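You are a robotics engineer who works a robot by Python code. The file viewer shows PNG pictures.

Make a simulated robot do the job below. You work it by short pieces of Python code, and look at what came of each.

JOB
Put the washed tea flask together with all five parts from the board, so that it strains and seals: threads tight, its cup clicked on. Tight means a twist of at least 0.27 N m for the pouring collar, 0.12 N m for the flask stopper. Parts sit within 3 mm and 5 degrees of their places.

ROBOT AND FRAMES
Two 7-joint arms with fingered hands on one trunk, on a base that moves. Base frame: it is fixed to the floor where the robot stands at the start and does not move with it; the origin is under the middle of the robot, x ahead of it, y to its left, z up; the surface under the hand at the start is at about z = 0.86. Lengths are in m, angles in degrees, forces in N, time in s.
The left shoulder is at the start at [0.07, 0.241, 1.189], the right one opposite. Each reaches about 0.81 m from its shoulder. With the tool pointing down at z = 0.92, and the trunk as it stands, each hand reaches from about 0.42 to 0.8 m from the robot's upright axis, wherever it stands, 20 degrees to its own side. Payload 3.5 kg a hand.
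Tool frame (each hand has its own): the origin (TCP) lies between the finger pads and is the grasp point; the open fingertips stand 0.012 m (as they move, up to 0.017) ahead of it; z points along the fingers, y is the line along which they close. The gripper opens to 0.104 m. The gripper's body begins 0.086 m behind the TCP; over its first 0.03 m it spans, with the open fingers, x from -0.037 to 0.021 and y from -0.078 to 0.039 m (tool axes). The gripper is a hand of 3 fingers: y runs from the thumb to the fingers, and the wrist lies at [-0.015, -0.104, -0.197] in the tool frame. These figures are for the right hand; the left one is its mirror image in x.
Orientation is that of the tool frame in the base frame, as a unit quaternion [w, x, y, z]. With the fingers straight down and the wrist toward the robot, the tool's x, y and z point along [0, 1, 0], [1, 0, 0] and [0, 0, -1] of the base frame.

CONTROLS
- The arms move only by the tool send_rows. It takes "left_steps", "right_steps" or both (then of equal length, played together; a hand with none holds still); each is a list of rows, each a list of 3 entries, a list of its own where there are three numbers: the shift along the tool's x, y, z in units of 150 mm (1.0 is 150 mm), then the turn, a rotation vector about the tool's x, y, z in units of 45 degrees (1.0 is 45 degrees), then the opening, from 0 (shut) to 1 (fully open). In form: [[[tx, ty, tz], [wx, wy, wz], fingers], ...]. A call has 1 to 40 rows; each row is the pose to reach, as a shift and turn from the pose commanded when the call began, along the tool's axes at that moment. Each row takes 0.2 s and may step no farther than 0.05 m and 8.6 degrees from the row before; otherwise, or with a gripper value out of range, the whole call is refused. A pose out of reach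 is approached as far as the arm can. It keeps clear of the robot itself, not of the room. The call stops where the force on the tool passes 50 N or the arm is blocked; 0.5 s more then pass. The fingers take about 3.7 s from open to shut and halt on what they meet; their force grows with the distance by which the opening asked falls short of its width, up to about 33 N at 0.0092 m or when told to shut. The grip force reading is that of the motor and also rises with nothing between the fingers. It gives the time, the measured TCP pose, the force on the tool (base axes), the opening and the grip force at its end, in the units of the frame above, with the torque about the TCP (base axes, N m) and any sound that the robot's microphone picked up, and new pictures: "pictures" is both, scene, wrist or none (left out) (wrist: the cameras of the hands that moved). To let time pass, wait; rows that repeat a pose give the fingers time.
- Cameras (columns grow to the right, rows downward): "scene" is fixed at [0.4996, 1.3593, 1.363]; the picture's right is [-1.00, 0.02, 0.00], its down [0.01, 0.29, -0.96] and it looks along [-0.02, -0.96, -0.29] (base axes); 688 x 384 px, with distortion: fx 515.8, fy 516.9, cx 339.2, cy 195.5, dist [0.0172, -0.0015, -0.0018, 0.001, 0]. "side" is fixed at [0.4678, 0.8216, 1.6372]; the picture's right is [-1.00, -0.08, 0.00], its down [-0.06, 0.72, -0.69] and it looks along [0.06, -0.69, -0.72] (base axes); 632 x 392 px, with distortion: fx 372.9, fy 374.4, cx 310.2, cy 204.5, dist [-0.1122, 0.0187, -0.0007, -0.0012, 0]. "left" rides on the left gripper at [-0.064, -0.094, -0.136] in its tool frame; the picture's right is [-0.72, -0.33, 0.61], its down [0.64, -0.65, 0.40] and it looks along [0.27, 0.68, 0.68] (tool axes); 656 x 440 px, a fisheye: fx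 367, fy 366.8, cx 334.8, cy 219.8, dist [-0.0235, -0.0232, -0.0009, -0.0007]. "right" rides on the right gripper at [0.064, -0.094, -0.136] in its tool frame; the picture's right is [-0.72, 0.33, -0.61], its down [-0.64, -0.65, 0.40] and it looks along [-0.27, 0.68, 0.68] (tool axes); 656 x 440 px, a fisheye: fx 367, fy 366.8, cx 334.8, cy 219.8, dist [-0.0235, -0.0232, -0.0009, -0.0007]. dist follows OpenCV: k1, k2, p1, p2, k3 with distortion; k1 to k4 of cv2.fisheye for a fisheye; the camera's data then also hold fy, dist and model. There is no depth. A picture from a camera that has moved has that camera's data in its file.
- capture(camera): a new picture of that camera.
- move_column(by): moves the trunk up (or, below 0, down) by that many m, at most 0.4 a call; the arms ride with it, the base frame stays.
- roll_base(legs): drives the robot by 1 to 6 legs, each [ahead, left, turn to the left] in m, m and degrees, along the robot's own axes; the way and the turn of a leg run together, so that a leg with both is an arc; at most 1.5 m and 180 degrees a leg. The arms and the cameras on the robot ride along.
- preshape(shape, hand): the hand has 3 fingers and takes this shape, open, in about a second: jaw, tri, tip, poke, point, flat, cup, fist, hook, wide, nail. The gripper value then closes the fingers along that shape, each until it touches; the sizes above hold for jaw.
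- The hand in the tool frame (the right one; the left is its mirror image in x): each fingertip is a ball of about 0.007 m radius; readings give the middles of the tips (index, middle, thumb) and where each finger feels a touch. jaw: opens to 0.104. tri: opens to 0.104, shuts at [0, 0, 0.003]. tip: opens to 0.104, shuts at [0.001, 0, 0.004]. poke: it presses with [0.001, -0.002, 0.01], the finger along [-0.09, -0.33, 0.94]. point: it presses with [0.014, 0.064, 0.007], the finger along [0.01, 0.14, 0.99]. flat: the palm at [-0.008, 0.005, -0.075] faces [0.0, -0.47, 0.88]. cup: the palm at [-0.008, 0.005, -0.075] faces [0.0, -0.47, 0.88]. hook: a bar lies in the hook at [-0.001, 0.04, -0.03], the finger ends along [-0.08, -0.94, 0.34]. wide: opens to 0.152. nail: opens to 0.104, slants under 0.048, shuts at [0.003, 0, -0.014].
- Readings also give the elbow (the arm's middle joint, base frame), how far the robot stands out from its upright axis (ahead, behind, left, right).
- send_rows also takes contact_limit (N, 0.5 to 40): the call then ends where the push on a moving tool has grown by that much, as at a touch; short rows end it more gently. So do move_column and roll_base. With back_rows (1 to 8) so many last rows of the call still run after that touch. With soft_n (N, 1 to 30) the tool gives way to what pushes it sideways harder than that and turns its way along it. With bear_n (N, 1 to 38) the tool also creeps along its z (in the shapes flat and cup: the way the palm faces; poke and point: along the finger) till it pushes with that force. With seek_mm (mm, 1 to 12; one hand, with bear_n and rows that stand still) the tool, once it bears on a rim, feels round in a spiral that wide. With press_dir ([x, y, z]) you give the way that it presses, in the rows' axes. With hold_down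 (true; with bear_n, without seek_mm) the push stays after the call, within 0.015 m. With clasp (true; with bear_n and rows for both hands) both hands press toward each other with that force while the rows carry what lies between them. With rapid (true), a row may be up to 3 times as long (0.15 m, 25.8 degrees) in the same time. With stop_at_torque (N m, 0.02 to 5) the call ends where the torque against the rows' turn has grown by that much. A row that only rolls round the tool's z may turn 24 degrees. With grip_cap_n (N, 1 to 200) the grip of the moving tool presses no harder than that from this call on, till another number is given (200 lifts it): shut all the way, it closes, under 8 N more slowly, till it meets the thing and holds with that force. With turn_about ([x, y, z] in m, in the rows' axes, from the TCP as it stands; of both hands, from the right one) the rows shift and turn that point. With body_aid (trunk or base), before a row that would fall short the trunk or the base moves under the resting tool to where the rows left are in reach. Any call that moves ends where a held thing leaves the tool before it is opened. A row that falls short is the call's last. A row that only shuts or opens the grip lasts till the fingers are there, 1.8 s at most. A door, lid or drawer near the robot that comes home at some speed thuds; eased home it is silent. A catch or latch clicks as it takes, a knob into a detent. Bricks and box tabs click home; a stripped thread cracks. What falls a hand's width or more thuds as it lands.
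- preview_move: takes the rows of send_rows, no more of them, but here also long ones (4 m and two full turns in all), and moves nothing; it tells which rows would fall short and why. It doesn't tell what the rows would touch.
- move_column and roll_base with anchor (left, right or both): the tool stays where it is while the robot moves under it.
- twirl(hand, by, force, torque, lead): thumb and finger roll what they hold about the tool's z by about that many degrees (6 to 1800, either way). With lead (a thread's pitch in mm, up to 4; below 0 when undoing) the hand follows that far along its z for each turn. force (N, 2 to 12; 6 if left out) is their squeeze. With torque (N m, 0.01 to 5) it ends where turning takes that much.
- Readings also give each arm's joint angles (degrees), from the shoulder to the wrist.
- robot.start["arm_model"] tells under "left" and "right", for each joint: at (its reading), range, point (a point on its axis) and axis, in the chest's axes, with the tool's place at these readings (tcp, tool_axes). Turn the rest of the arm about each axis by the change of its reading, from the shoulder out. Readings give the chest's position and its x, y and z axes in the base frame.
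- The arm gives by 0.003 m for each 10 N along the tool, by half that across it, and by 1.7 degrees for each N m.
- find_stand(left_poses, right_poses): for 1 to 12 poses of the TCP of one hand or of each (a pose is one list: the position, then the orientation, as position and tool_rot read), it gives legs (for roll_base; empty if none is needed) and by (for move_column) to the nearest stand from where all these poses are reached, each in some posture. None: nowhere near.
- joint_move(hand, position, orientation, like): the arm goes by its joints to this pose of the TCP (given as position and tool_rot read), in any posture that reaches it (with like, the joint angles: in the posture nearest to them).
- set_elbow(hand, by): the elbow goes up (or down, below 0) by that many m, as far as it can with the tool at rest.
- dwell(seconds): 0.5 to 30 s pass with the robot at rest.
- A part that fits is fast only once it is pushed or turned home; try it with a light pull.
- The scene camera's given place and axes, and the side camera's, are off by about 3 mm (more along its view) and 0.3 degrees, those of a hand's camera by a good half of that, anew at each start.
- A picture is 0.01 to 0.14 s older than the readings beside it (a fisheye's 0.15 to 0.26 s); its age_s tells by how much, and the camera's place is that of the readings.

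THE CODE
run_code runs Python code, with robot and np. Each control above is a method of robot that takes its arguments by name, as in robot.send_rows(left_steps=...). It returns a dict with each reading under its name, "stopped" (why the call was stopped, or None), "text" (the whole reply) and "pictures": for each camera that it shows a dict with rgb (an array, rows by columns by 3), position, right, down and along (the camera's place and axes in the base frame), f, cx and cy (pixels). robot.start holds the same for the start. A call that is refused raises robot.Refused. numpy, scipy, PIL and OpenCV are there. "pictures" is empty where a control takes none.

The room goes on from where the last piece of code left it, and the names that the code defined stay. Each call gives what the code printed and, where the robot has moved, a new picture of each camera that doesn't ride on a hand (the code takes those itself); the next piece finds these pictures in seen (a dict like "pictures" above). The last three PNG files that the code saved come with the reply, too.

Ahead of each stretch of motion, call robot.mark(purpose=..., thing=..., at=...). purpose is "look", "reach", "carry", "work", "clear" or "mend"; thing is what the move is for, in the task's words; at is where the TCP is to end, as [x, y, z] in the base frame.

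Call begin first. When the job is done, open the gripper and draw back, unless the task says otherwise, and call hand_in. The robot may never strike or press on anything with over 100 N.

Request:
begin()

```text
The code runs in /workdir/runs/start0.
time: 0.0
left_position: [0.3706, 0.4286, 1.1726]
left_tool_rot: [0.0, 0.707, 0.707, 0.001]
left_force: [0.5, -0.2, -0.4]
left_ft_torque: [-0.02, -0.03, 0.0]
left_finger_gap: 0.1035
left_finger_force: 0.1
left_shape: jaw
left_fingertips: [[-0.006, 0.058, 0.0034], [0.0109, 0.059, 0.0046], [-0.0003, -0.0588, 0.0022]]
left_joint angles: [27.2, 80.5, 29.4, 121.0, 87.9, -104.4, 26.9]
left_elbow: [0.1065, 0.5427, 1.1645]
right_position: [0.5467, 0.0118, 1.2548]
right_tool_rot: [0.0, 0.708, 0.707, 0.0]
right_force: [0.2, 0.6, -0.4]
right_ft_torque: [-0.02, -0.02, -0.01]
right_finger_gap: 0.1036
right_finger_force: 0.1
right_shape: jaw
right_fingertips: [[0.0056, 0.0581, 0.0036], [-0.0116, 0.0585, 0.0038], [-0.0003, -0.0592, 0.0016]]
right_joint angles: [110.3, -3.8, -49.6, 67.5, 47.5, -113.8, 52.7]
right_elbow: [0.3622, -0.2003, 1.2693]
trunk travel left (down, up): [-0.285, 0.469]
robot x, y, heading: [0.0008, 0.0022, 0.1]
stands out: [0.623, 0.24, 0.607, 0.302]
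chest position: [0.0503, -0.0001, 1.1918]
chest axes: [[0.9902, 0.0, -0.1394], [0.0, 1.0, 0.0], [0.1394, 0.0, 0.9902]]
at 0 s; pictures: scene, side
```

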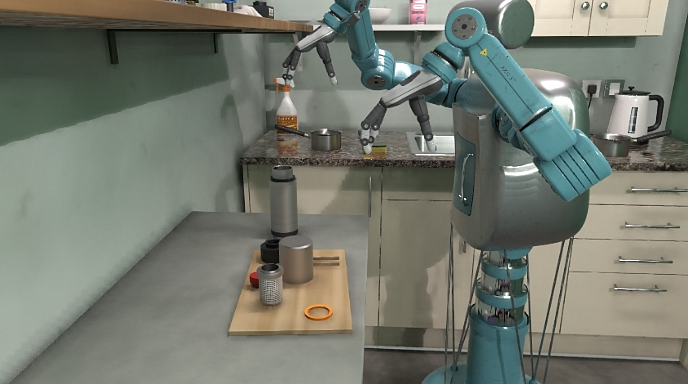

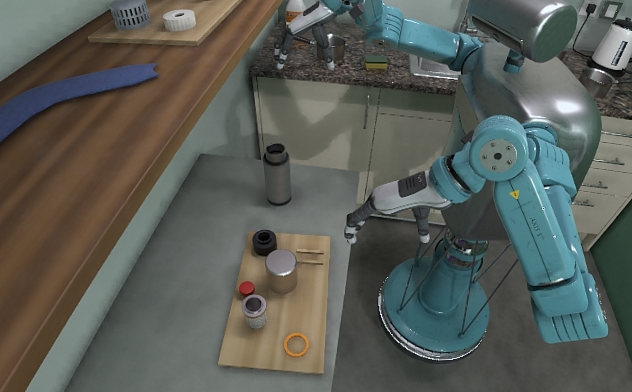

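```python
import numpy as np, cv2
from PIL import Image
print(robot.start.keys())
for k,v in robot.start.items():
    if k not in('pictures','text'): print(k,v)
P={}
for c in ['scene','side','left','right']:
    r=robot.capture(camera=c)
    P[c]=r['pictures'][c]
    print(c,{k:v for k,v in P[c].items() if k!='rgb'})
def crop(p,box,s,name):
    im=Image.fromarray(p['rgb']).crop(box)
    im=im.resize((int(im.width*s),int(im.height*s)),Image.BICUBIC); im.save(name)
crop(P['scene'],(215,150,375,345),6,'a.png')
crop(P['side'],(205,135,355,385),5,'b.png')
Image.fromarray(np.vstack([P['left']['rgb'],P['right']['rgb']])).save('c.png')
```

```text
dict_keys(['stopped', 'text', 'time', 'left_position', 'left_tool_rot', 'left_force', 'left_ft_torque', 'left_finger_gap', 'left_finger_force', 'left_shape', 'left_fingertips', 'left_joint angles', 'left_elbow', 'right_position', 'right_tool_rot', 'right_force', 'right_ft_torque', 'right_finger_gap', 'right_finger_force', 'right_shape', 'right_fingertips', 'right_joint angles', 'right_elbow', 'trunk travel left (down, up)', 'robot x, y, heading', 'stands out', 'chest position', 'chest axes', 'pictures', 'arm_model'])
stopped None
time 0.0
left_position [0.3706, 0.4286, 1.1726]
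left_tool_rot [0.0, 0.707, 0.707, 0.001]
left_force [0.5, -0.2, -0.4]
left_ft_torque [-0.02, -0.03, 0.0]
left_finger_gap 0.1035
left_finger_force 0.1
left_shape jaw
left_fingertips [[-0.006, 0.058, 0.0034], [0.0109, 0.059, 0.0046], [-0.0003, -0.0588, 0.0022]]
left_joint angles [27.2, 80.5, 29.4, 121.0, 87.9, -104.4, 26.9]
left_elbow [0.1065, 0.5427, 1.1645]
right_position [0.5467, 0.0118, 1.2548]
right_tool_rot [0.0, 0.708, 0.707, 0.0]
right_force [0.2, 0.6, -0.4]
right_ft_torque [-0.02, -0.02, -0.01]
right_finger_gap 0.1036
right_finger_force 0.1
right_shape jaw
right_fingertips [[0.0056, 0.0581, 0.0036], [-0.0116, 0.0585, 0.0038], [-0.0003, -0.0592, 0.0016]]
right_joint angles [110.3, -3.8, -49.6, 67.5, 47.5, -113.8, 52.7]
right_elbow [0.3622, -0.2003, 1.2693]
trunk travel left (down, up) [-0.285, 0.469]
robot x, y, heading [0.0008, 0.0022, 0.1]
stands out [0.623, 0.24, 0.607, 0.302]
chest position [0.0503, -0.0001, 1.1918]
chest axes [[0.9902, 0.0, -0.1394], [0.0, 1.0, 0.0], [0.1394, 0.0, 0.9902]]
arm_model {'left': {'at': [27.24, 80.45, 29.41, 120.98, 87.94, -104.4, 26.87], 'range': [[-66.0, 170.0], [-23.0, 147.0], [-147.0, 147.0], [2.0, 144.0], [-164.0, 164.0], [-115.0, 115.0], [-172.0, 172.0]], 'point': [[0.02, 0.1735, 0.0], [0.02, 0.2405, 0.0], [0.0269, 0.3297, -0.0133], [0.0588, 0.5403, -0.0207], [0.1076, 0.5268, 0.0581], [0.1899, 0.4439, 0.2071], [0.2288, 0.4439, 0.1682]], 'axis': [[0.0, -1.0, 0.0], [0.8891, 0.0, 0.4577], [-0.0759, -0.9861, 0.1475], [0.8298, -0.1445, -0.539], [-0.4349, 0.4377, -0.7869], [-0.3195, -0.8921, -0.3196], [-0.7072, 0.0001, 0.707]], 'slides': [False, False, False, False, False, False, False], 'tcp': [0.3208, 0.4288, 0.0263], 'tool_axes': [[0.0001, 1.0, 0.0], [0.9902, -0.0001, 0.1393], [0.1393, 0.0, -0.9902]]}, 'right': {'at': [110.33, -3.84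, -49.63, 67.45, 47.47, -113.84, 52.7], 'range': [[-66.0, 170.0], [-23.0, 147.0], [-147.0, 147.0], [2.0, 144.0], [-164.0, 164.0], [-115.0, 115.0], [-172.0, 172.0]], 'point': [[0.02, -0.1735, 0.0], [0.02, -0.2405, 0.0], [0.1047, -0.2345, 0.0314], [0.2944, -0.1985, 0.1215], [0.3317, -0.1403, 0.1845], [0.3519, -0.0025, 0.3128], [0.3908, -0.0026, 0.2739]], 'axis': [[0.0, -1.0, 0.0], [0.3474, 0.0, -0.9377], [0.9356, 0.0669, 0.3466], [-0.224, -0.6463, 0.7295], [0.1069, 0.7277, 0.6775], [0.5624, -0.6062, 0.5623], [0.7067, -0.0006, -0.7075]], 'slides': [False, False, False, False, False, False, False], 'tcp': [0.4827, 0.0125, 0.1319], 'tool_axes': [[0.0005, 1.0, -0.0003], [0.9903, -0.0005, 0.1386], [0.1386, -0.0004, -0.9903]]}}
scene {'position': array([0.4996, 1.3593, 1.363 ]), 'right': array([-0.9998,  0.0189,  0.    ]), 'down': array([ 0.0055,  0.2906, -0.9568]), 'along': array([-0.0181, -0.9567, -0.2906]), 'f': 515.8, 'cx': 339.2, 'cy': 195.5, 'fy': 516.9, 'dist': array([ 0.0172, -0.0015, -0.0018,  0.001 ,  0.    ]), 'model': 'radial', 'age_s': 0.062}
side {'position': array([0.4678, 0.8216, 1.6372]), 'right': array([-0.9965, -0.0837,  0.    ]), 'down': array([-0.0604,  0.7191, -0.6922]), 'along': array([ 0.0579, -0.6898, -0.7217]), 'f': 372.9, 'cx': 310.2, 'cy': 204.5, 'fy': 374.4, 'dist': array([-0.1122,  0.0187, -0.0007, -0.0012,  0.    ]), 'model': 'radial', 'age_s': 0.033}
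left {'position': array([0.2758, 0.3662, 1.3087]), 'right': array([-0.326 , -0.7188, -0.614 ]), 'down': array([-0.6536,  0.6407, -0.403 ]), 'along': array([ 0.6831,  0.2699, -0.6787]), 'f': 367.0, 'cx': 334.8, 'cy': 219.8, 'fy': 366.8, 'dist': array([-0.0235, -0.0232, -0.0009, -0.0007]), 'model': 'fisheye', 'age_s': 0.247}
right {'position': array([0.4528, 0.0755, 1.3905]), 'right': array([ 0.3247, -0.7195,  0.6141]), 'down': array([-0.6532, -0.64  , -0.4045]), 'along': array([ 0.6841, -0.2697, -0.6778]), 'f': 367.0, 'cx': 334.8, 'cy': 219.8, 'fy': 366.8, 'dist': array([-0.0235, -0.0232, -0.0009, -0.0007]), 'model': 'fisheye', 'age_s': 0.184}
at 0 s; pictures: a.png, b.png, c.png
```

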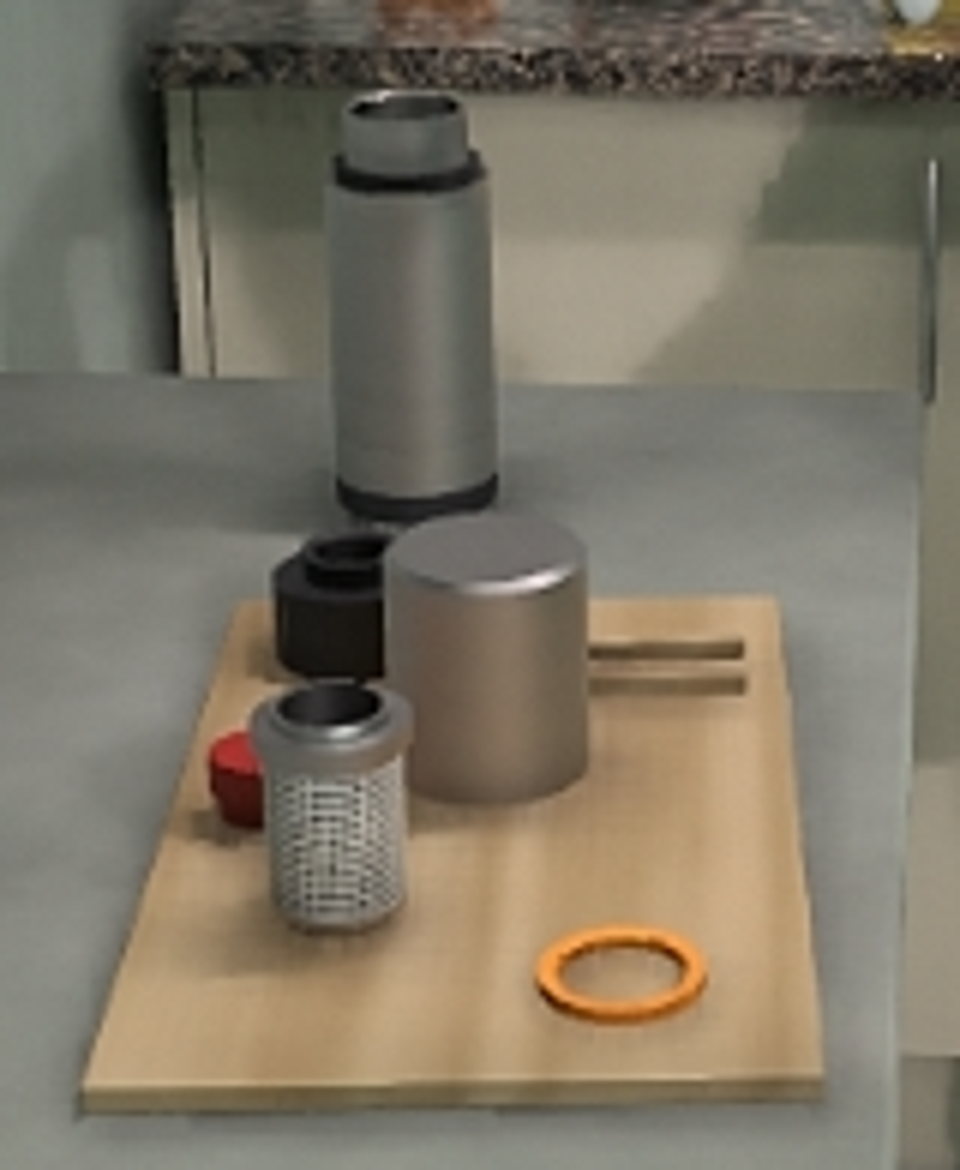

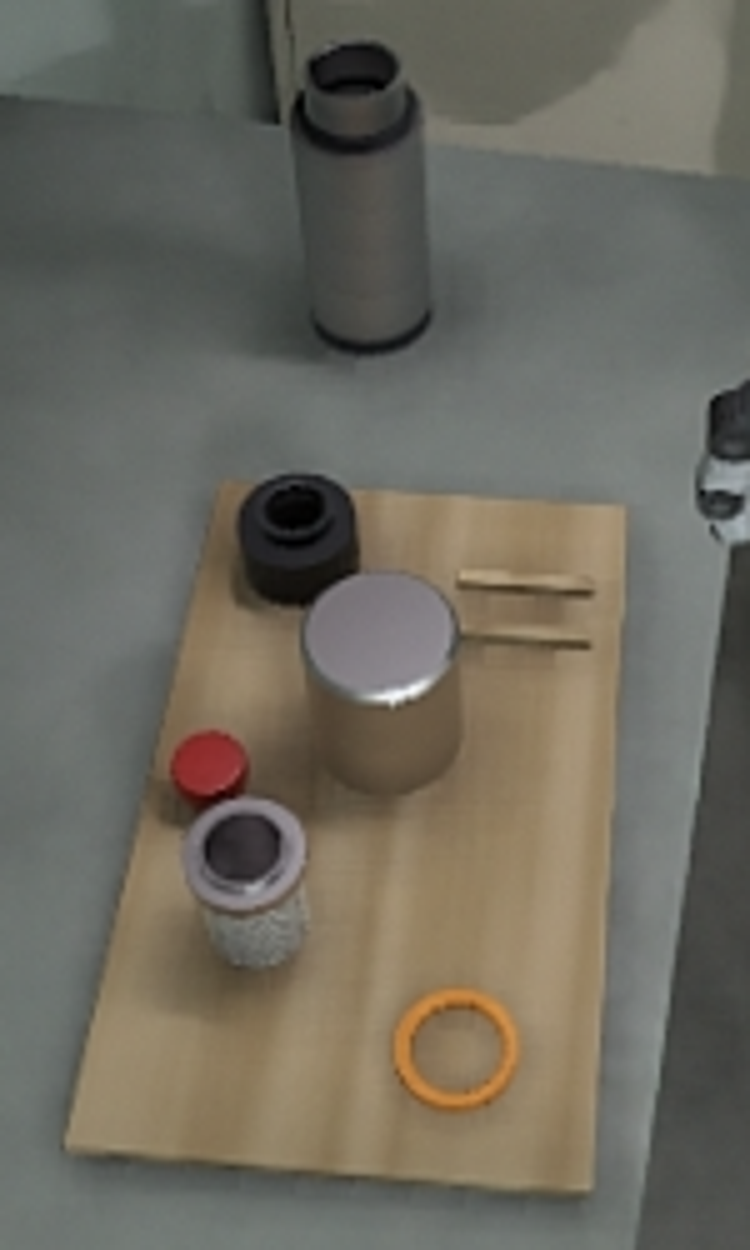

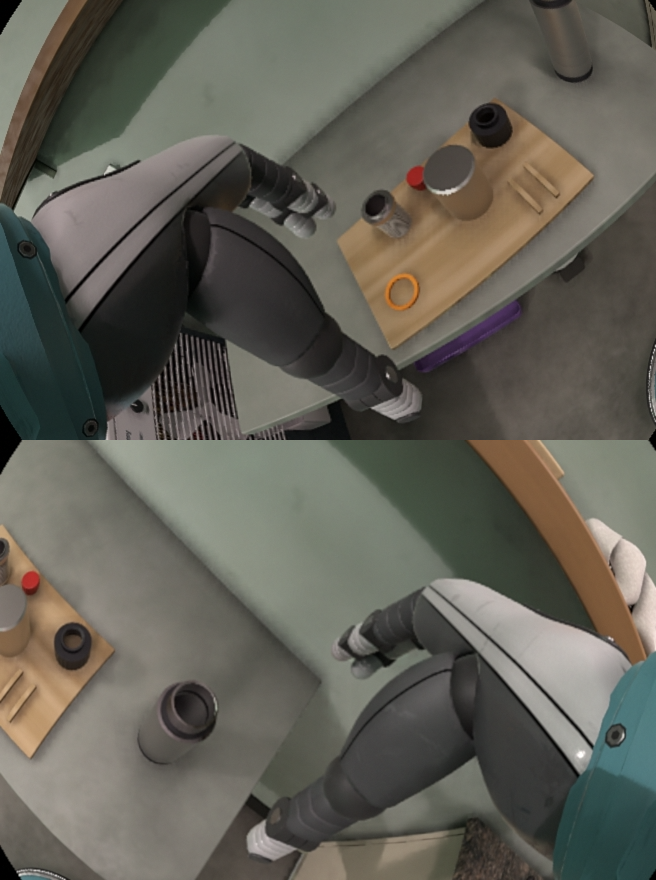

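```python
def cap(c,n=1):
    ims=[]
    for i in range(n):
        p=robot.capture(camera=c)['pictures'][c]; ims.append(p['rgb'].astype(float))
    p=dict(p); p['rgb']=np.clip(np.mean(ims,0),0,255).astype(np.uint8); return p
for c in P: P[c]=cap(c,6)
crop(P['left'],(340,85,580,325),5,'a.png')
crop(P['right'],(0,80,240,335),5,'b.png')
crop(P['side'],(60,0,330,140),4,'c.png')
```

```text
at 0 s; pictures: a.png, b.png, c.png
```

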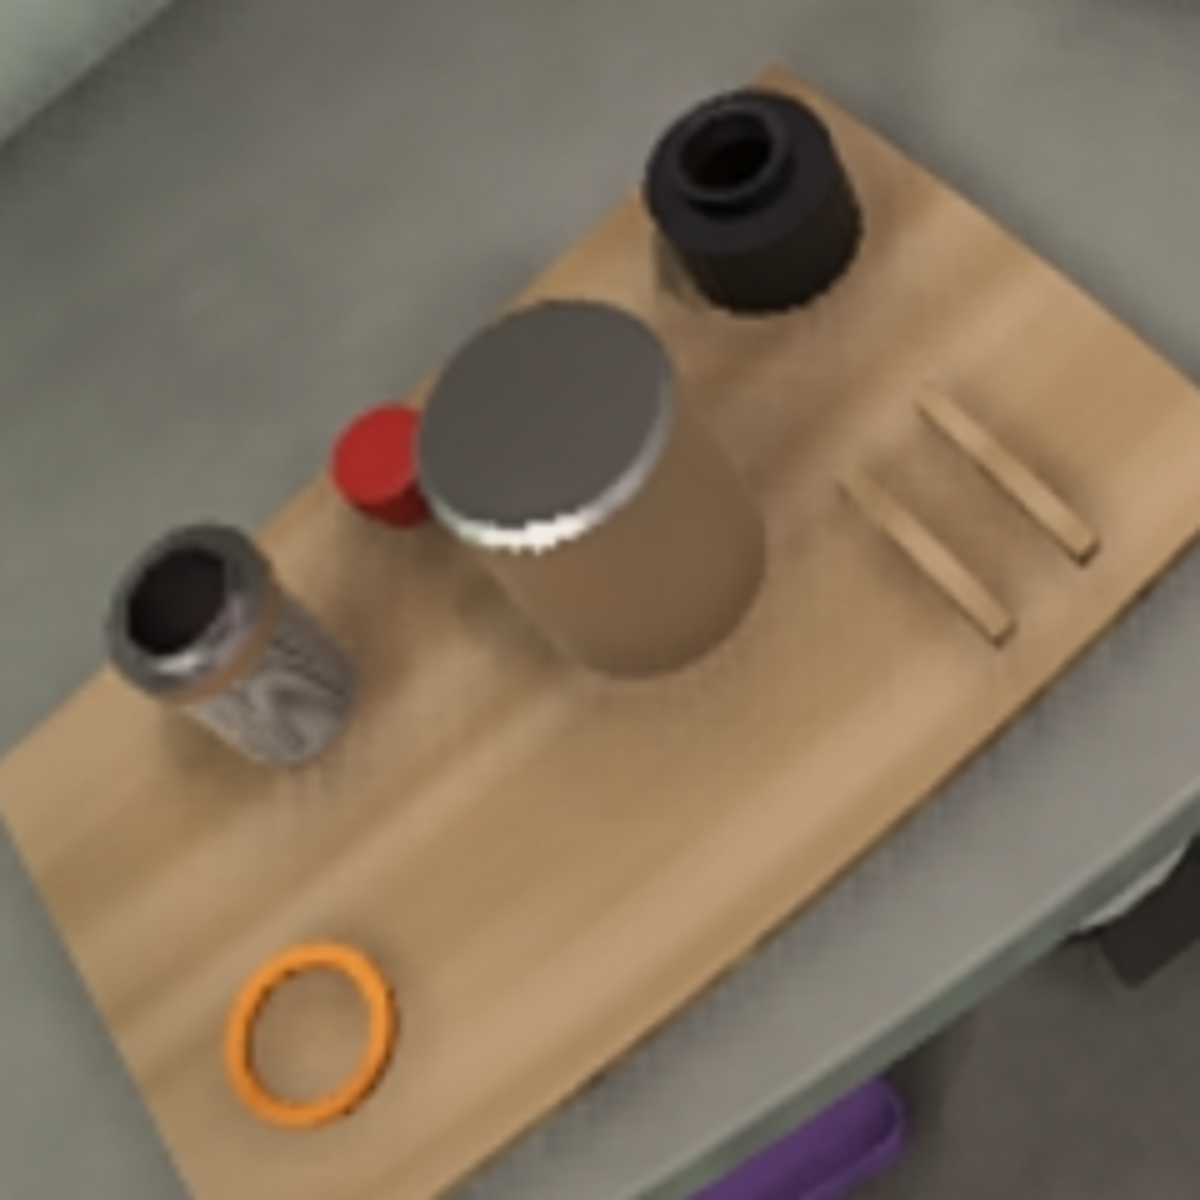

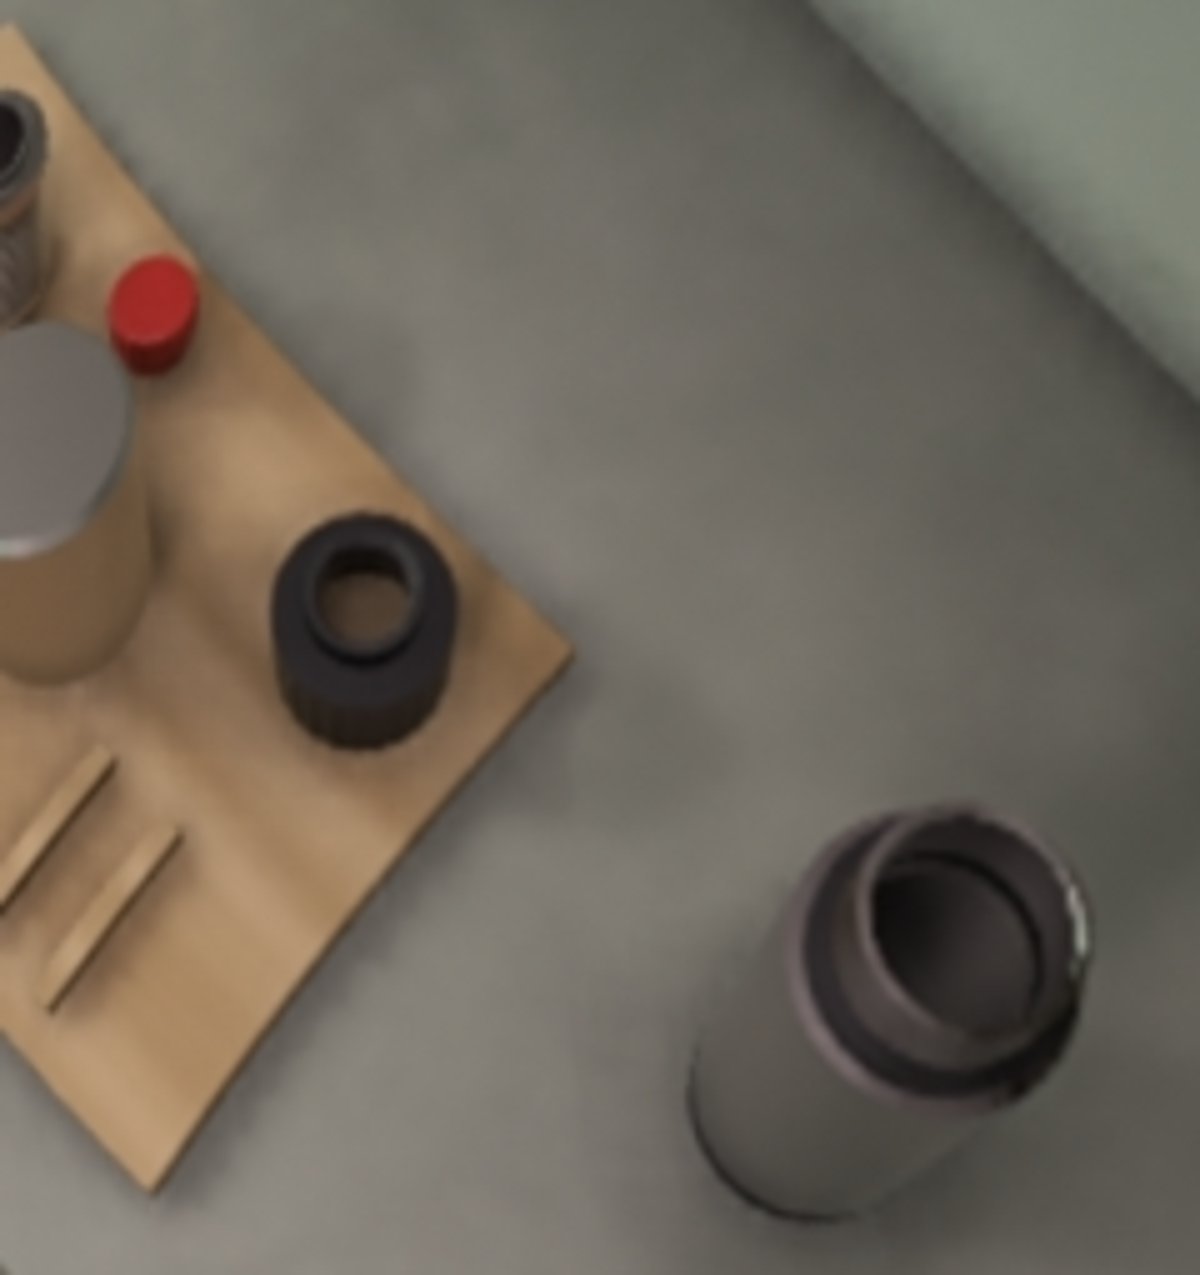

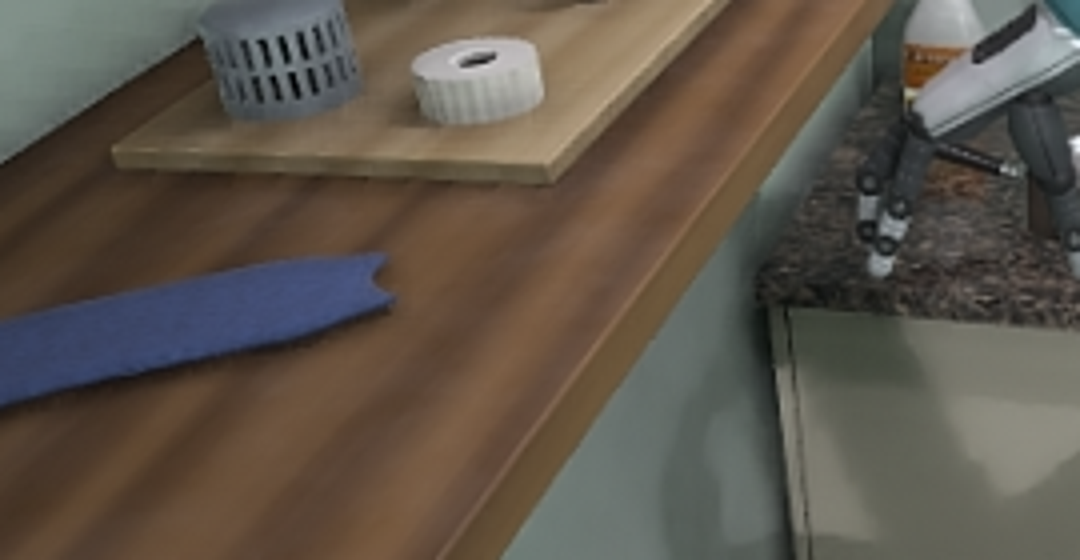

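```python
from scipy.spatial.transform import Rotation as Rot
from scipy.optimize import least_squares
def camR(p):
    R=np.array([p['right'],p['down'],p['along']],float)
    u,s,vt=np.linalg.svd(R); return u@vt
def Kmat(p): return np.array([[p['f'],0,p['cx']],[0,p['fy'],p['cy']],[0,0,1.]])
def proj(p,X):
    X=np.atleast_2d(np.array(X,float)); Xc=(X-p['position'])@camR(p).T
    if p['model']=='fisheye':
        r=np.hypot(Xc[:,0],Xc[:,1]); th=np.arctan2(r,Xc[:,2]); k=p['dist']
        td=th*(1+k[0]*th**2+k[1]*th**4+k[2]*th**6+k[3]*th**8)
        return np.c_[p['f']*td*Xc[:,0]/r+p['cx'],p['fy']*td*Xc[:,1]/r+p['cy']]
    uv,_=cv2.projectPoints(Xc,np.zeros(3),np.zeros(3),Kmat(p),np.array(p['dist'],float)); return uv.reshape(-1,2)
def ray(p,uv):
    uv=np.array(uv,float).reshape(-1,1,2)
    if p['model']=='fisheye': n=cv2.fisheye.undistortPoints(uv,Kmat(p),np.array(p['dist'],float))
    else: n=cv2.undistortPoints(uv,Kmat(p),np.array(p['dist'],float))
    d=np.c_[n.reshape(-1,2),np.ones(len(uv))]@camR(p); return d/np.linalg.norm(d,axis=1)[:,None]
def onz(p,uv,z):
    d=ray(p,uv); t=(z-p['position'][2])/d[:,2]; return p['position']+d*t[:,None]
def tri(obs):
    A=np.zeros((3,3));b=np.zeros(3)
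    for p,uv in obs:
        d=ray(p,uv)[0]; M=np.eye(3)-np.outer(d,d); A+=M; b+=M@p['position']
    X=np.linalg.solve(A,b)
    return X,[np.round(proj(p,X)[0]-np.array(uv),1) for p,uv in obs]
def cp(box,s,u,v): return ((u+.5)/s-.5+box[0],(v+.5)/s-.5+box[1])
sc=lambda u,v:(P['scene'],cp((215,150),6,u,v))
sd=lambda u,v:(P['side'],cp((205,135),5,u,v))
lf=lambda u,v:(P['left'],cp((340,85),5,u,v))
rt=lambda u,v:(P['right'],cp((0,80),5,u,v))
np.set_printoptions(precision=4,suppress=True,linewidth=160)
print('flask top',tri([sc(405,105),sd(354,68),rt(972,930)]))
print('collar top',tri([sc(352,549),sd(297,505),lf(728,152),rt(365,590)]))
print('cup top',tri([sc(486,549),sd(381,635),lf(543,418)]))
print('stopper top',tri([sd(210,764),lf(383,452),rt(154,300)]))
print('strainer top',tri([sc(331,704),sd(243,846),lf(176,601)]))
print('ring',tri([sc(621,970),sd(456,1048),lf(310,1033)]))
print('board c1',tri([sc(240,600),sd(222,482),lf(775,65),rt(574,650)]))
print('board c2',tri([sc(778,597),sd(626,506),rt(152,1190)]))
print('board c3',tri([sc(84,1088),sd(67,1143)]))
print('board c4',tri([sc(824,1078),sd(591,1187)]))
```

```text
flask top (array([0.6217, 0.0547, 1.0412]), [array([0.6, 1.2]), array([ 0.6, -0.9]), array([ 1.1, -3. ])])
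collar top (array([0.6309, 0.2442, 0.9131]), [array([0.2, 0.7]), array([ 0.5, -0.5]), array([-0.7, -0.2]), array([ 0.4, -0.6])])
cup top (array([0.5725, 0.3431, 0.9514]), [array([0.1, 1.3]), array([ 0.6, -1.3]), array([-1.7, -0.2])])
stopper top (array([0.6509, 0.382 , 0.8904]), [array([ 0.4, -0.3]), array([-0.2,  1. ]), array([ 0.8, -0.5])])
strainer top (array([0.6162, 0.4497, 0.9427]), [array([-0.2,  0.8]), array([ 0.7, -0.5]), array([-1. , -0.6])])
ring (array([0.5231, 0.4986, 0.8735]), [array([-0.1,  1.2]), array([ 1.1, -0.8]), array([-1.4, -0.9])])
board c1 (array([0.6829, 0.1961, 0.8707]), [array([0.1, 1.2]), array([ 0.8, -1.1]), array([-0.7,  0.1]), array([ 0.4, -1.2])])
board c2 (array([0.4661, 0.1934, 0.8696]), [array([-0.4,  1. ]), array([ 0.8, -1.1]), array([-0.3, -1.4])])
board c3 (array([0.6799, 0.556 , 0.8716]), [array([-0.4, -0.1]), array([0.4, 0. ])])
board c4 (array([0.4632, 0.5539, 0.871 ]), [array([-0.7, -0. ]), array([0.6, 0.1])])
at 0 s; pictures: none, as the robot has not moved
```

```python
def zoom(p,X,half,s,circles=(),gamma=1.0,pts=()):
    c=proj(p,X)[0]; x0,y0=int(round(c[0]-half)),int(round(c[1]-half))
    im=Image.fromarray(p['rgb']).crop((x0,y0,x0+2*half,y0+2*half)).resize((2*half*s,2*half*s),Image.BICUBIC)
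    a=(255*(np.array(im)/255.)**gamma).astype(np.uint8).copy()
    t=np.linspace(0,2*np.pi,60)
    for (cx,cy,cz,r) in circles:
        uv=proj(p,np.c_[cx+r*np.cos(t),cy+r*np.sin(t),cz+0*t]); uv=(uv-[x0,y0]+.5)*s-.5
        for q in uv: cv2.circle(a,(int(round(q[0])),int(round(q[1]))),1,(0,255,0),-1)
    for X in pts:
        q=(proj(p,X)[0]-[x0,y0]+.5)*s-.5; cv2.drawMarker(a,(int(round(q[0])),int(round(q[1]))),(255,0,255),cv2.MARKER_CROSS,12,1)
    return a,(x0,y0)
def save(rows,name): Image.fromarray(np.vstack([np.hstack(r) for r in rows])).save(name)
Z=[zoom(P[c],[.6217,.0547,1.03],h,s,gamma=.7) for c,h,s in[('scene',20,15),('side',20,15),('right',50,6)]]
print([z[1] for z in Z]); save([[z[0] for z in Z]],'a.png')
Z=[zoom(P[c],[.6162,.4497,.91],h,s,gamma=.7) for c,h,s in[('scene',25,12),('side',25,12),('left',30,10)]]
print([z[1] for z in Z]); save([[z[0] for z in Z]],'b.png')
Z=[zoom(P[c],[.5231,.4986,.873],h,s,gamma=.9) for c,h,s in[('scene',20,15),('side',20,15),('left',25,12)]]
print([z[1] for z in Z]); save([[z[0] for z in Z]],'c.png')
```

```text
[(263, 152), (256, 131), (142, 216)]
[(245, 258), (231, 286), (356, 184)]
[(298, 293), (277, 323), (375, 265)]
at 0 s; pictures: a.png, b.png, c.png
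```

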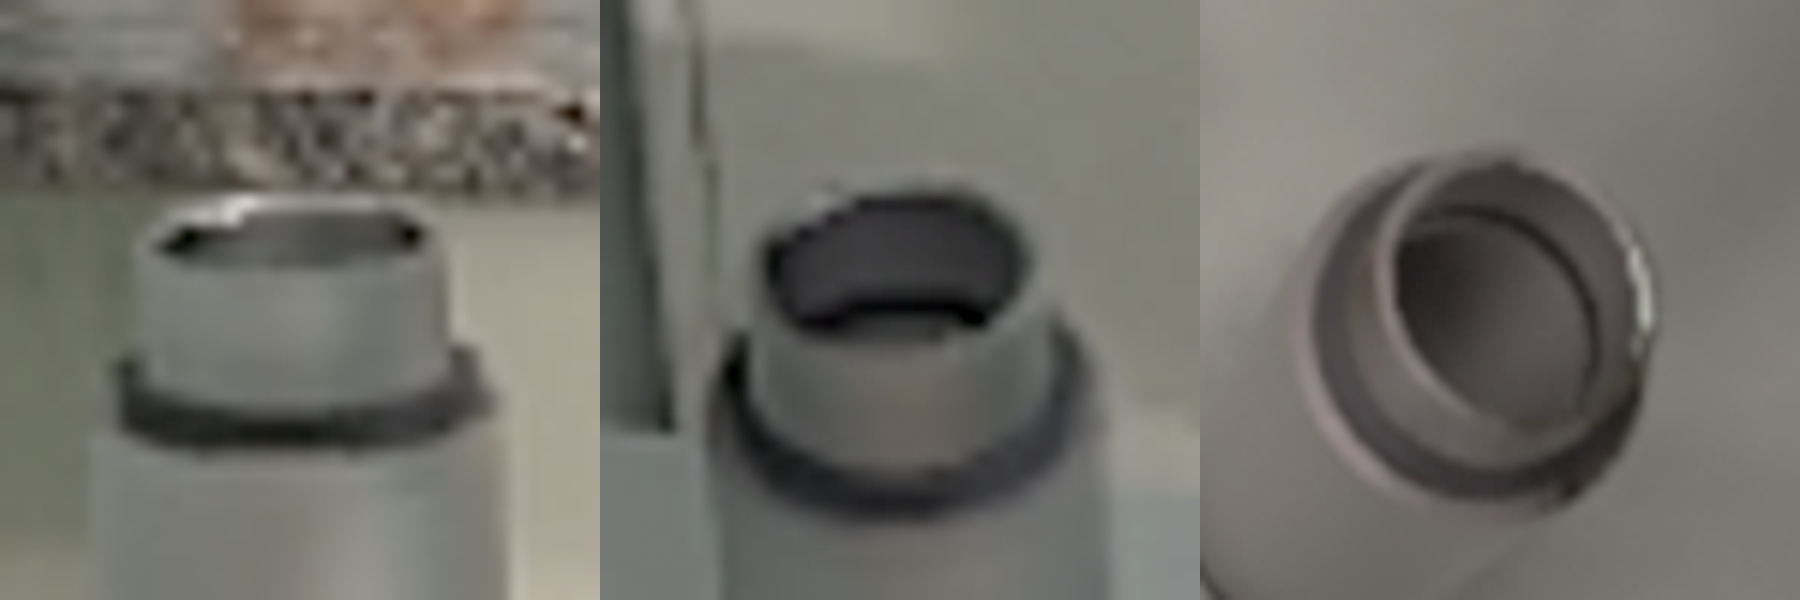

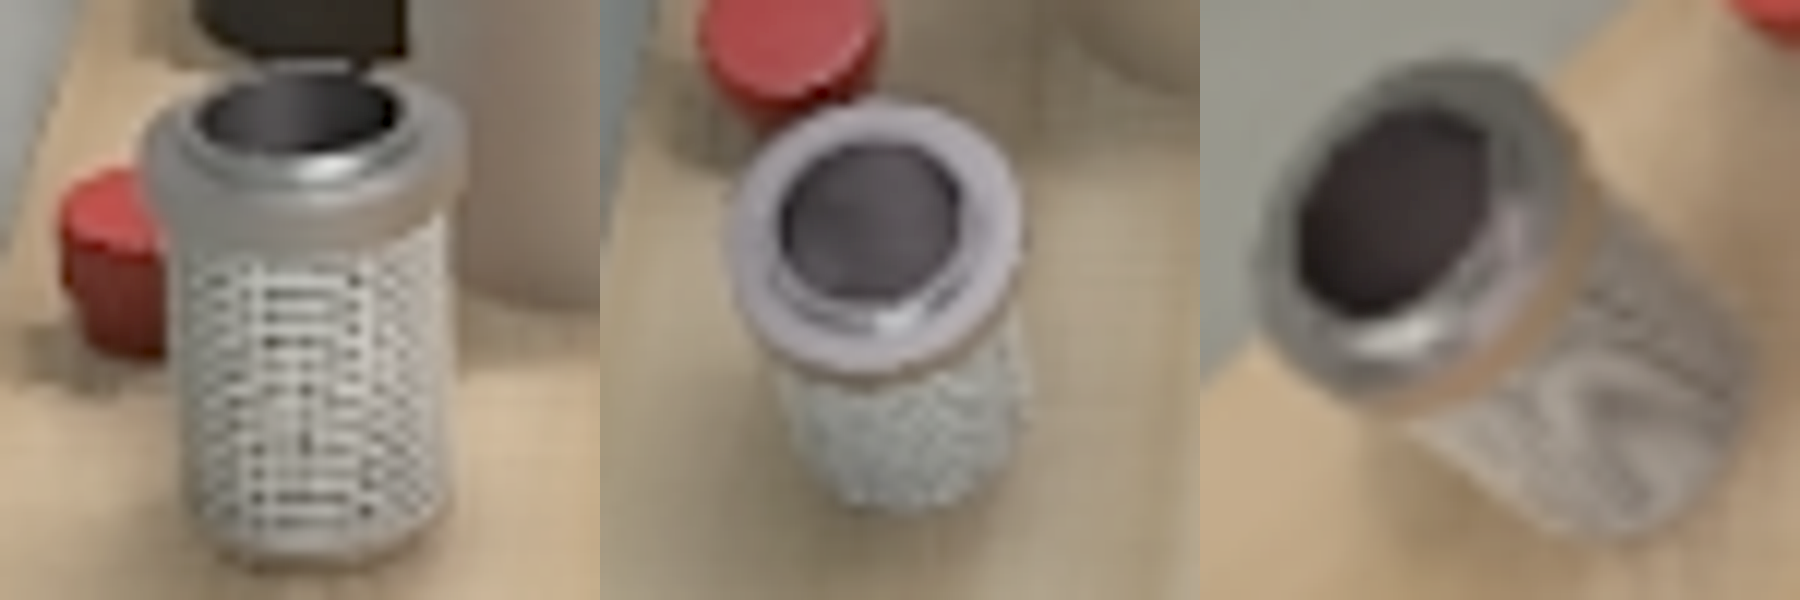

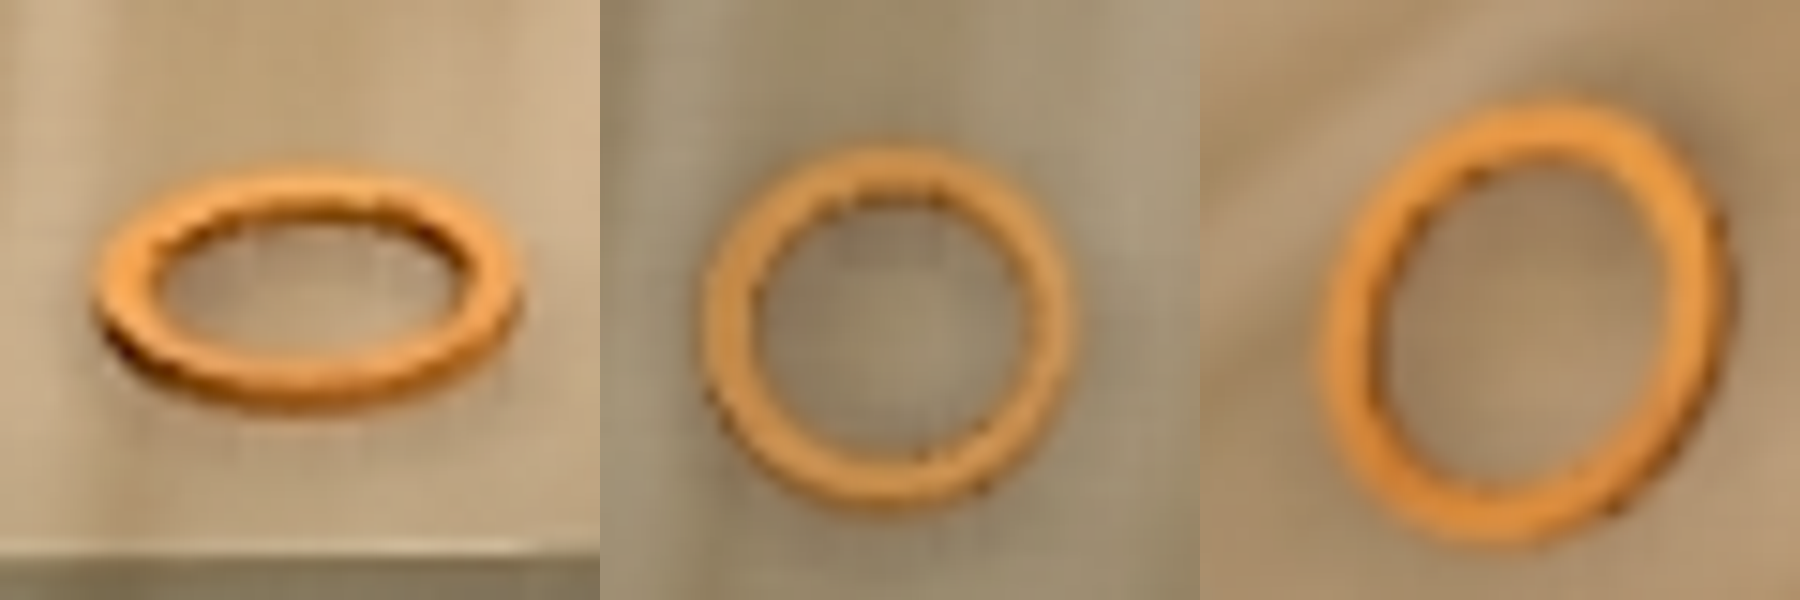

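```python
crop(P['scene'],(0,0,400,120),4,'a.png')
Z=[zoom(P[c],[.6309,.2442,.895],h,s,gamma=.5) for c,h,s in[('scene',20,15),('side',20,15),('left',30,10),('right',30,10)]]
print([z[1] for z in Z]); save([[z[0] for z in Z[:2]],[z[0] for z in Z[2:]]],'b.png')
Z=[zoom(P[c],[.6509,.382,.882],h,s,gamma=.8) for c,h,s in[('scene',15,20),('side',15,20),('left',20,15),('right',20,15)]]
print([z[1] for z in Z]); save([[z[0] for z in Z[:2]],[z[0] for z in Z[2:]]],'c.png')
```

```text
[(254, 229), (245, 220), (458, 92), (43, 173)]
[(243, 266), (232, 274), (398, 159), (11, 122)]
at 0 s; pictures: a.png, b.png, c.png
```

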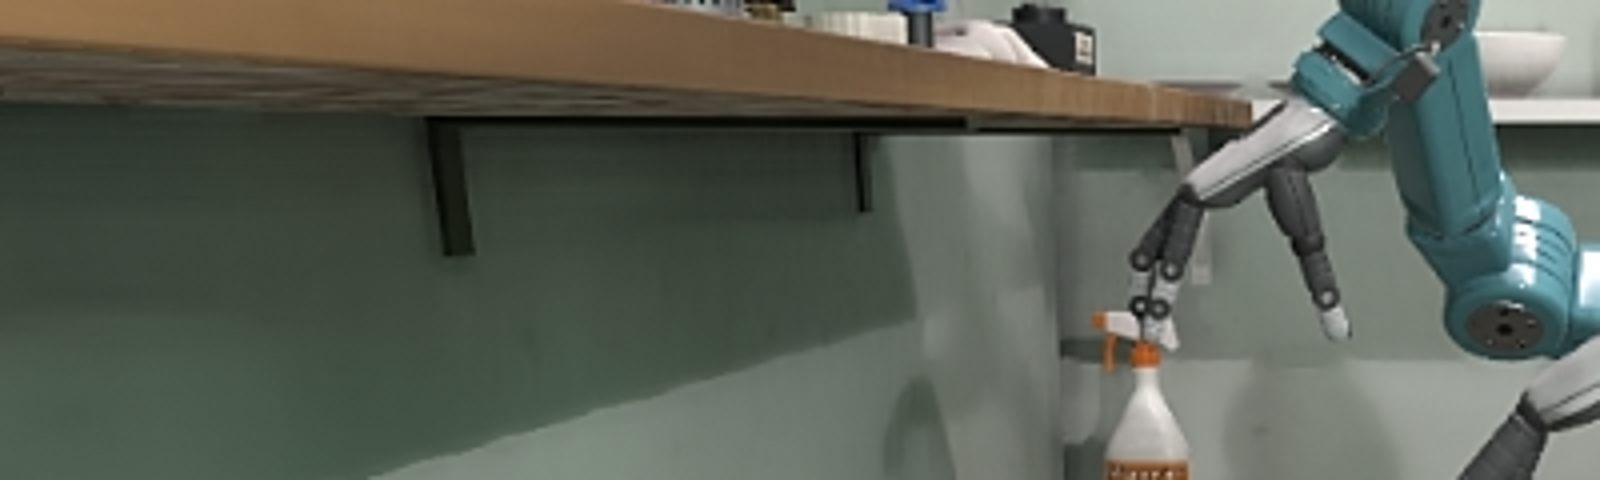

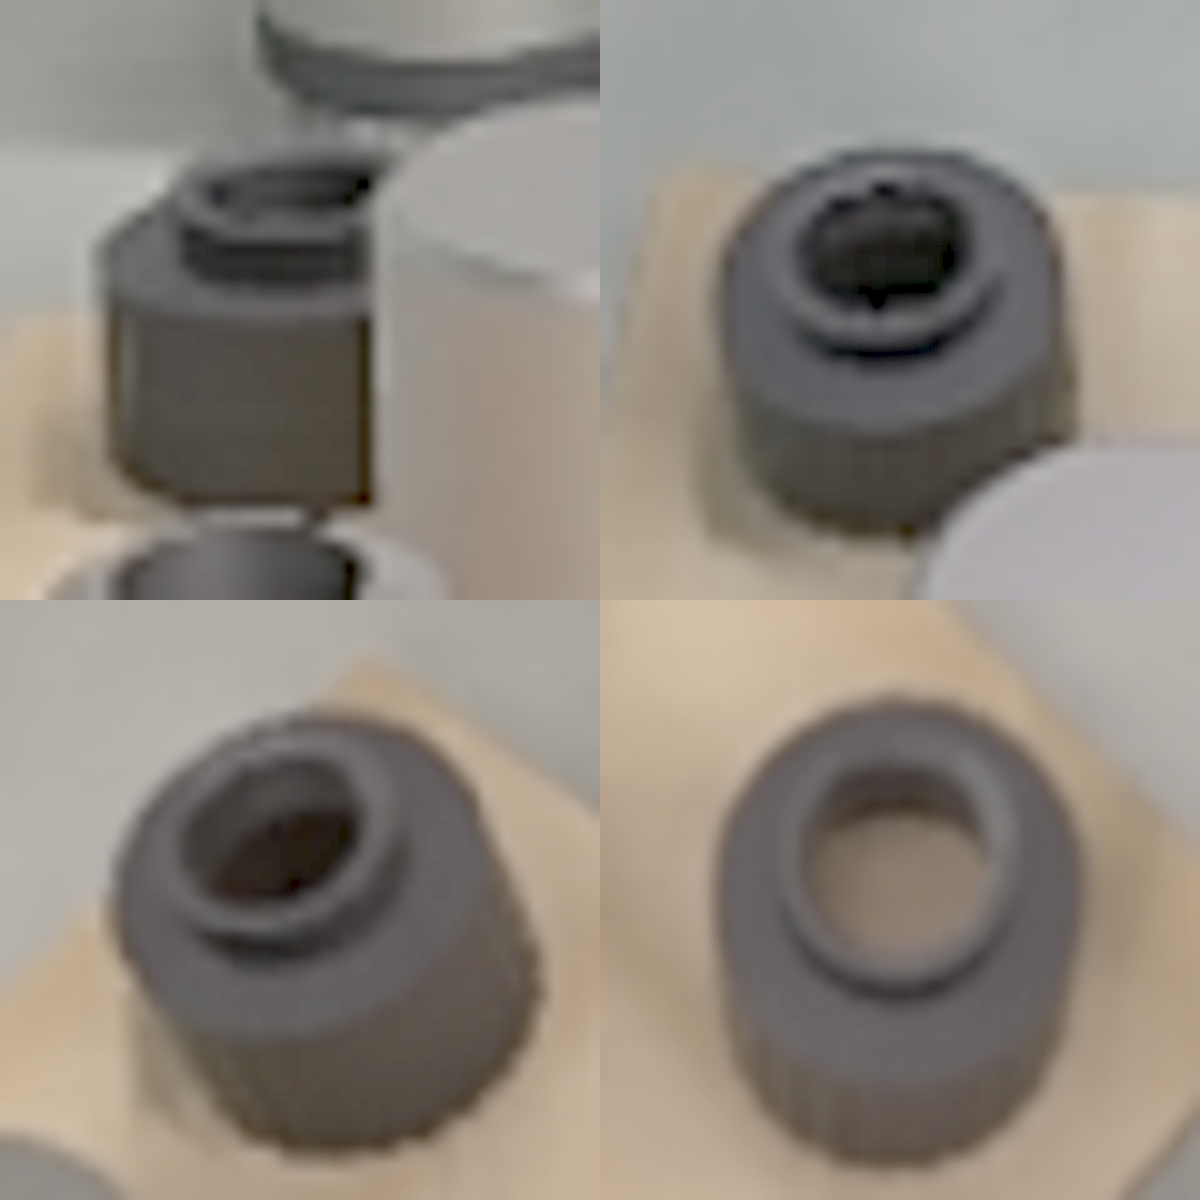

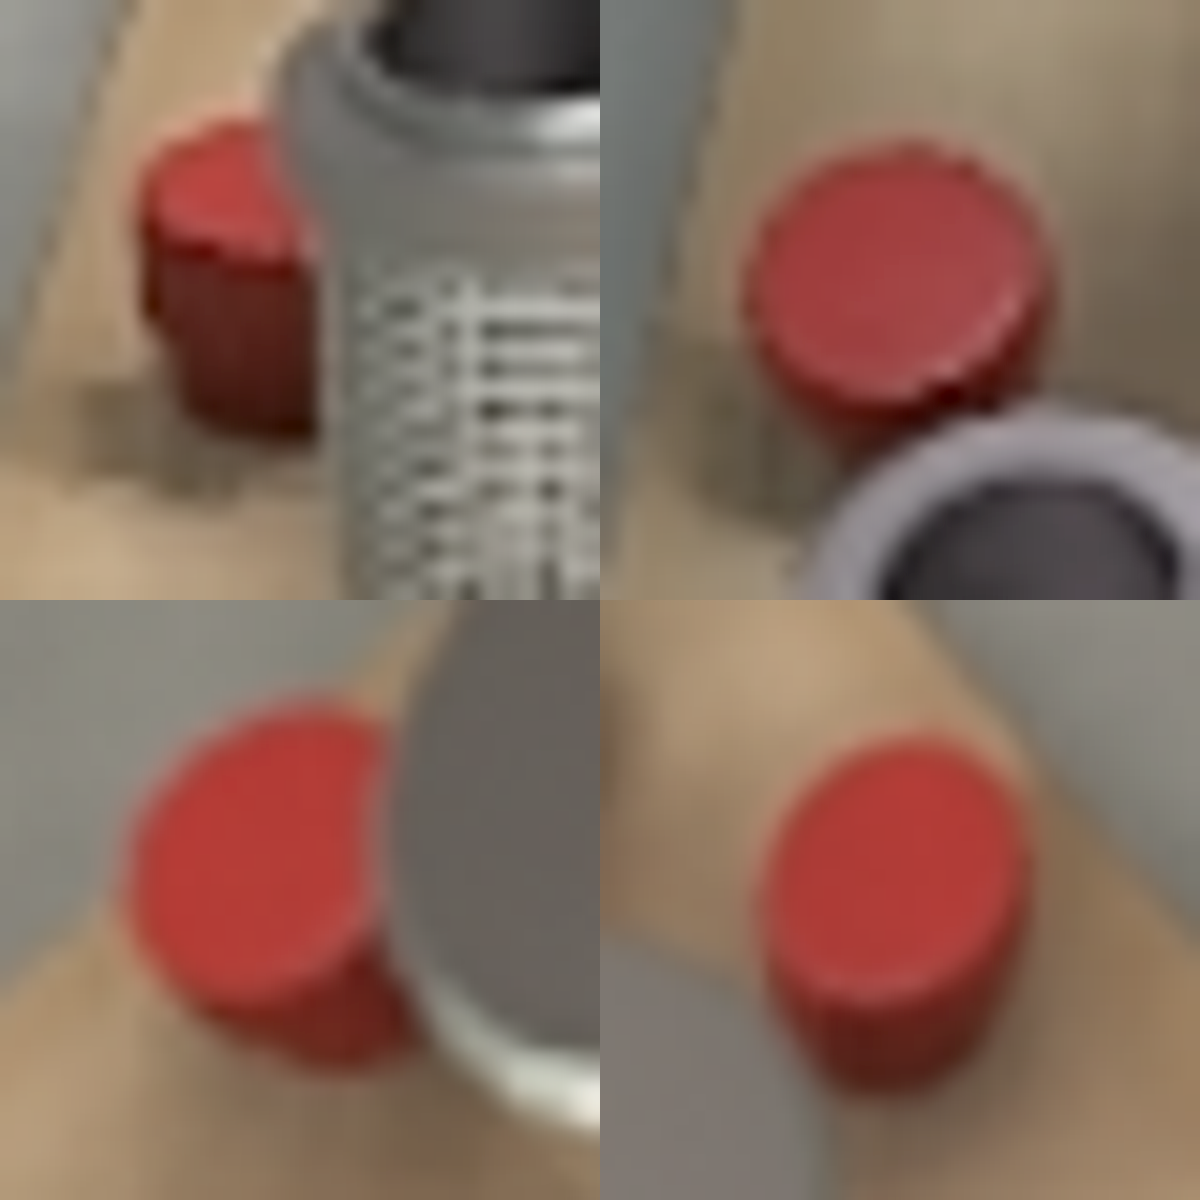

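```python
def plane(p,a,b):
    d=ray(p,[a,b]); n=np.cross(d[0],d[1]); n/=np.linalg.norm(n); return n,n@p['position']
def line_at(pl1,pl2,y):
    A=np.array([pl1[0],pl2[0],[0,1,0]]); return np.linalg.solve(A,[pl1[1],pl2[1],y])
lo1=plane(P['scene'],cp((0,0),4,0,38),cp((0,0),4,1250,126)); lo2=plane(P['side'],cp((60,0),4,505,558),cp((60,0),4,895,15))
up1=plane(P['scene'],cp((0,0),4,650,2),cp((0,0),4,1250,102)); up2=plane(P['side'],cp((60,0),4,440,558),cp((60,0),4,862,0))
for y in(-.2,0,.3,.6): print(line_at(lo1,lo2,y),line_at(up1,up2,y))
d=ray(P['scene'],cp((0,0),4,1250,102))[0]; print(d)
d2=ray(P['scene'],cp((0,0),4,1250,126))[0]; print(d2)
print('counter',onz(P['side'],[(200,154),(359,171),(331,390),(66,390)],.86),onz(P['scene'],[(191,211),(368,214),(363,380)],.86))
crop(P['right'],(400,0,656,300),3,'a.png')
crop(P['left'],(0,0,256,300),3,'b.png')
```

```text
[ 0.5715 -0.2     1.3832] [ 0.5794 -0.2     1.4029]
[0.592  0.     1.3825] [0.5981 0.     1.4023]
[0.6227 0.3    1.3814] [0.6262 0.3    1.4013]
[0.6534 0.6    1.3803] [0.6544 0.6    1.4004]
[ 0.0309 -0.9993  0.0224]
[ 0.031  -0.9994  0.012 ]
counter [[ 0.9185 -0.1235  0.86  ]
 [ 0.3883 -0.0802  0.86  ]
 [ 0.4458  0.5849  0.86  ]
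 [ 0.9872  0.6477  0.86  ]] [[ 0.9235 -0.1419  0.86  ]
 [ 0.3855 -0.1041  0.86  ]
 [ 0.4502  0.6811  0.86  ]]
at 0 s; pictures: a.png, b.png
```

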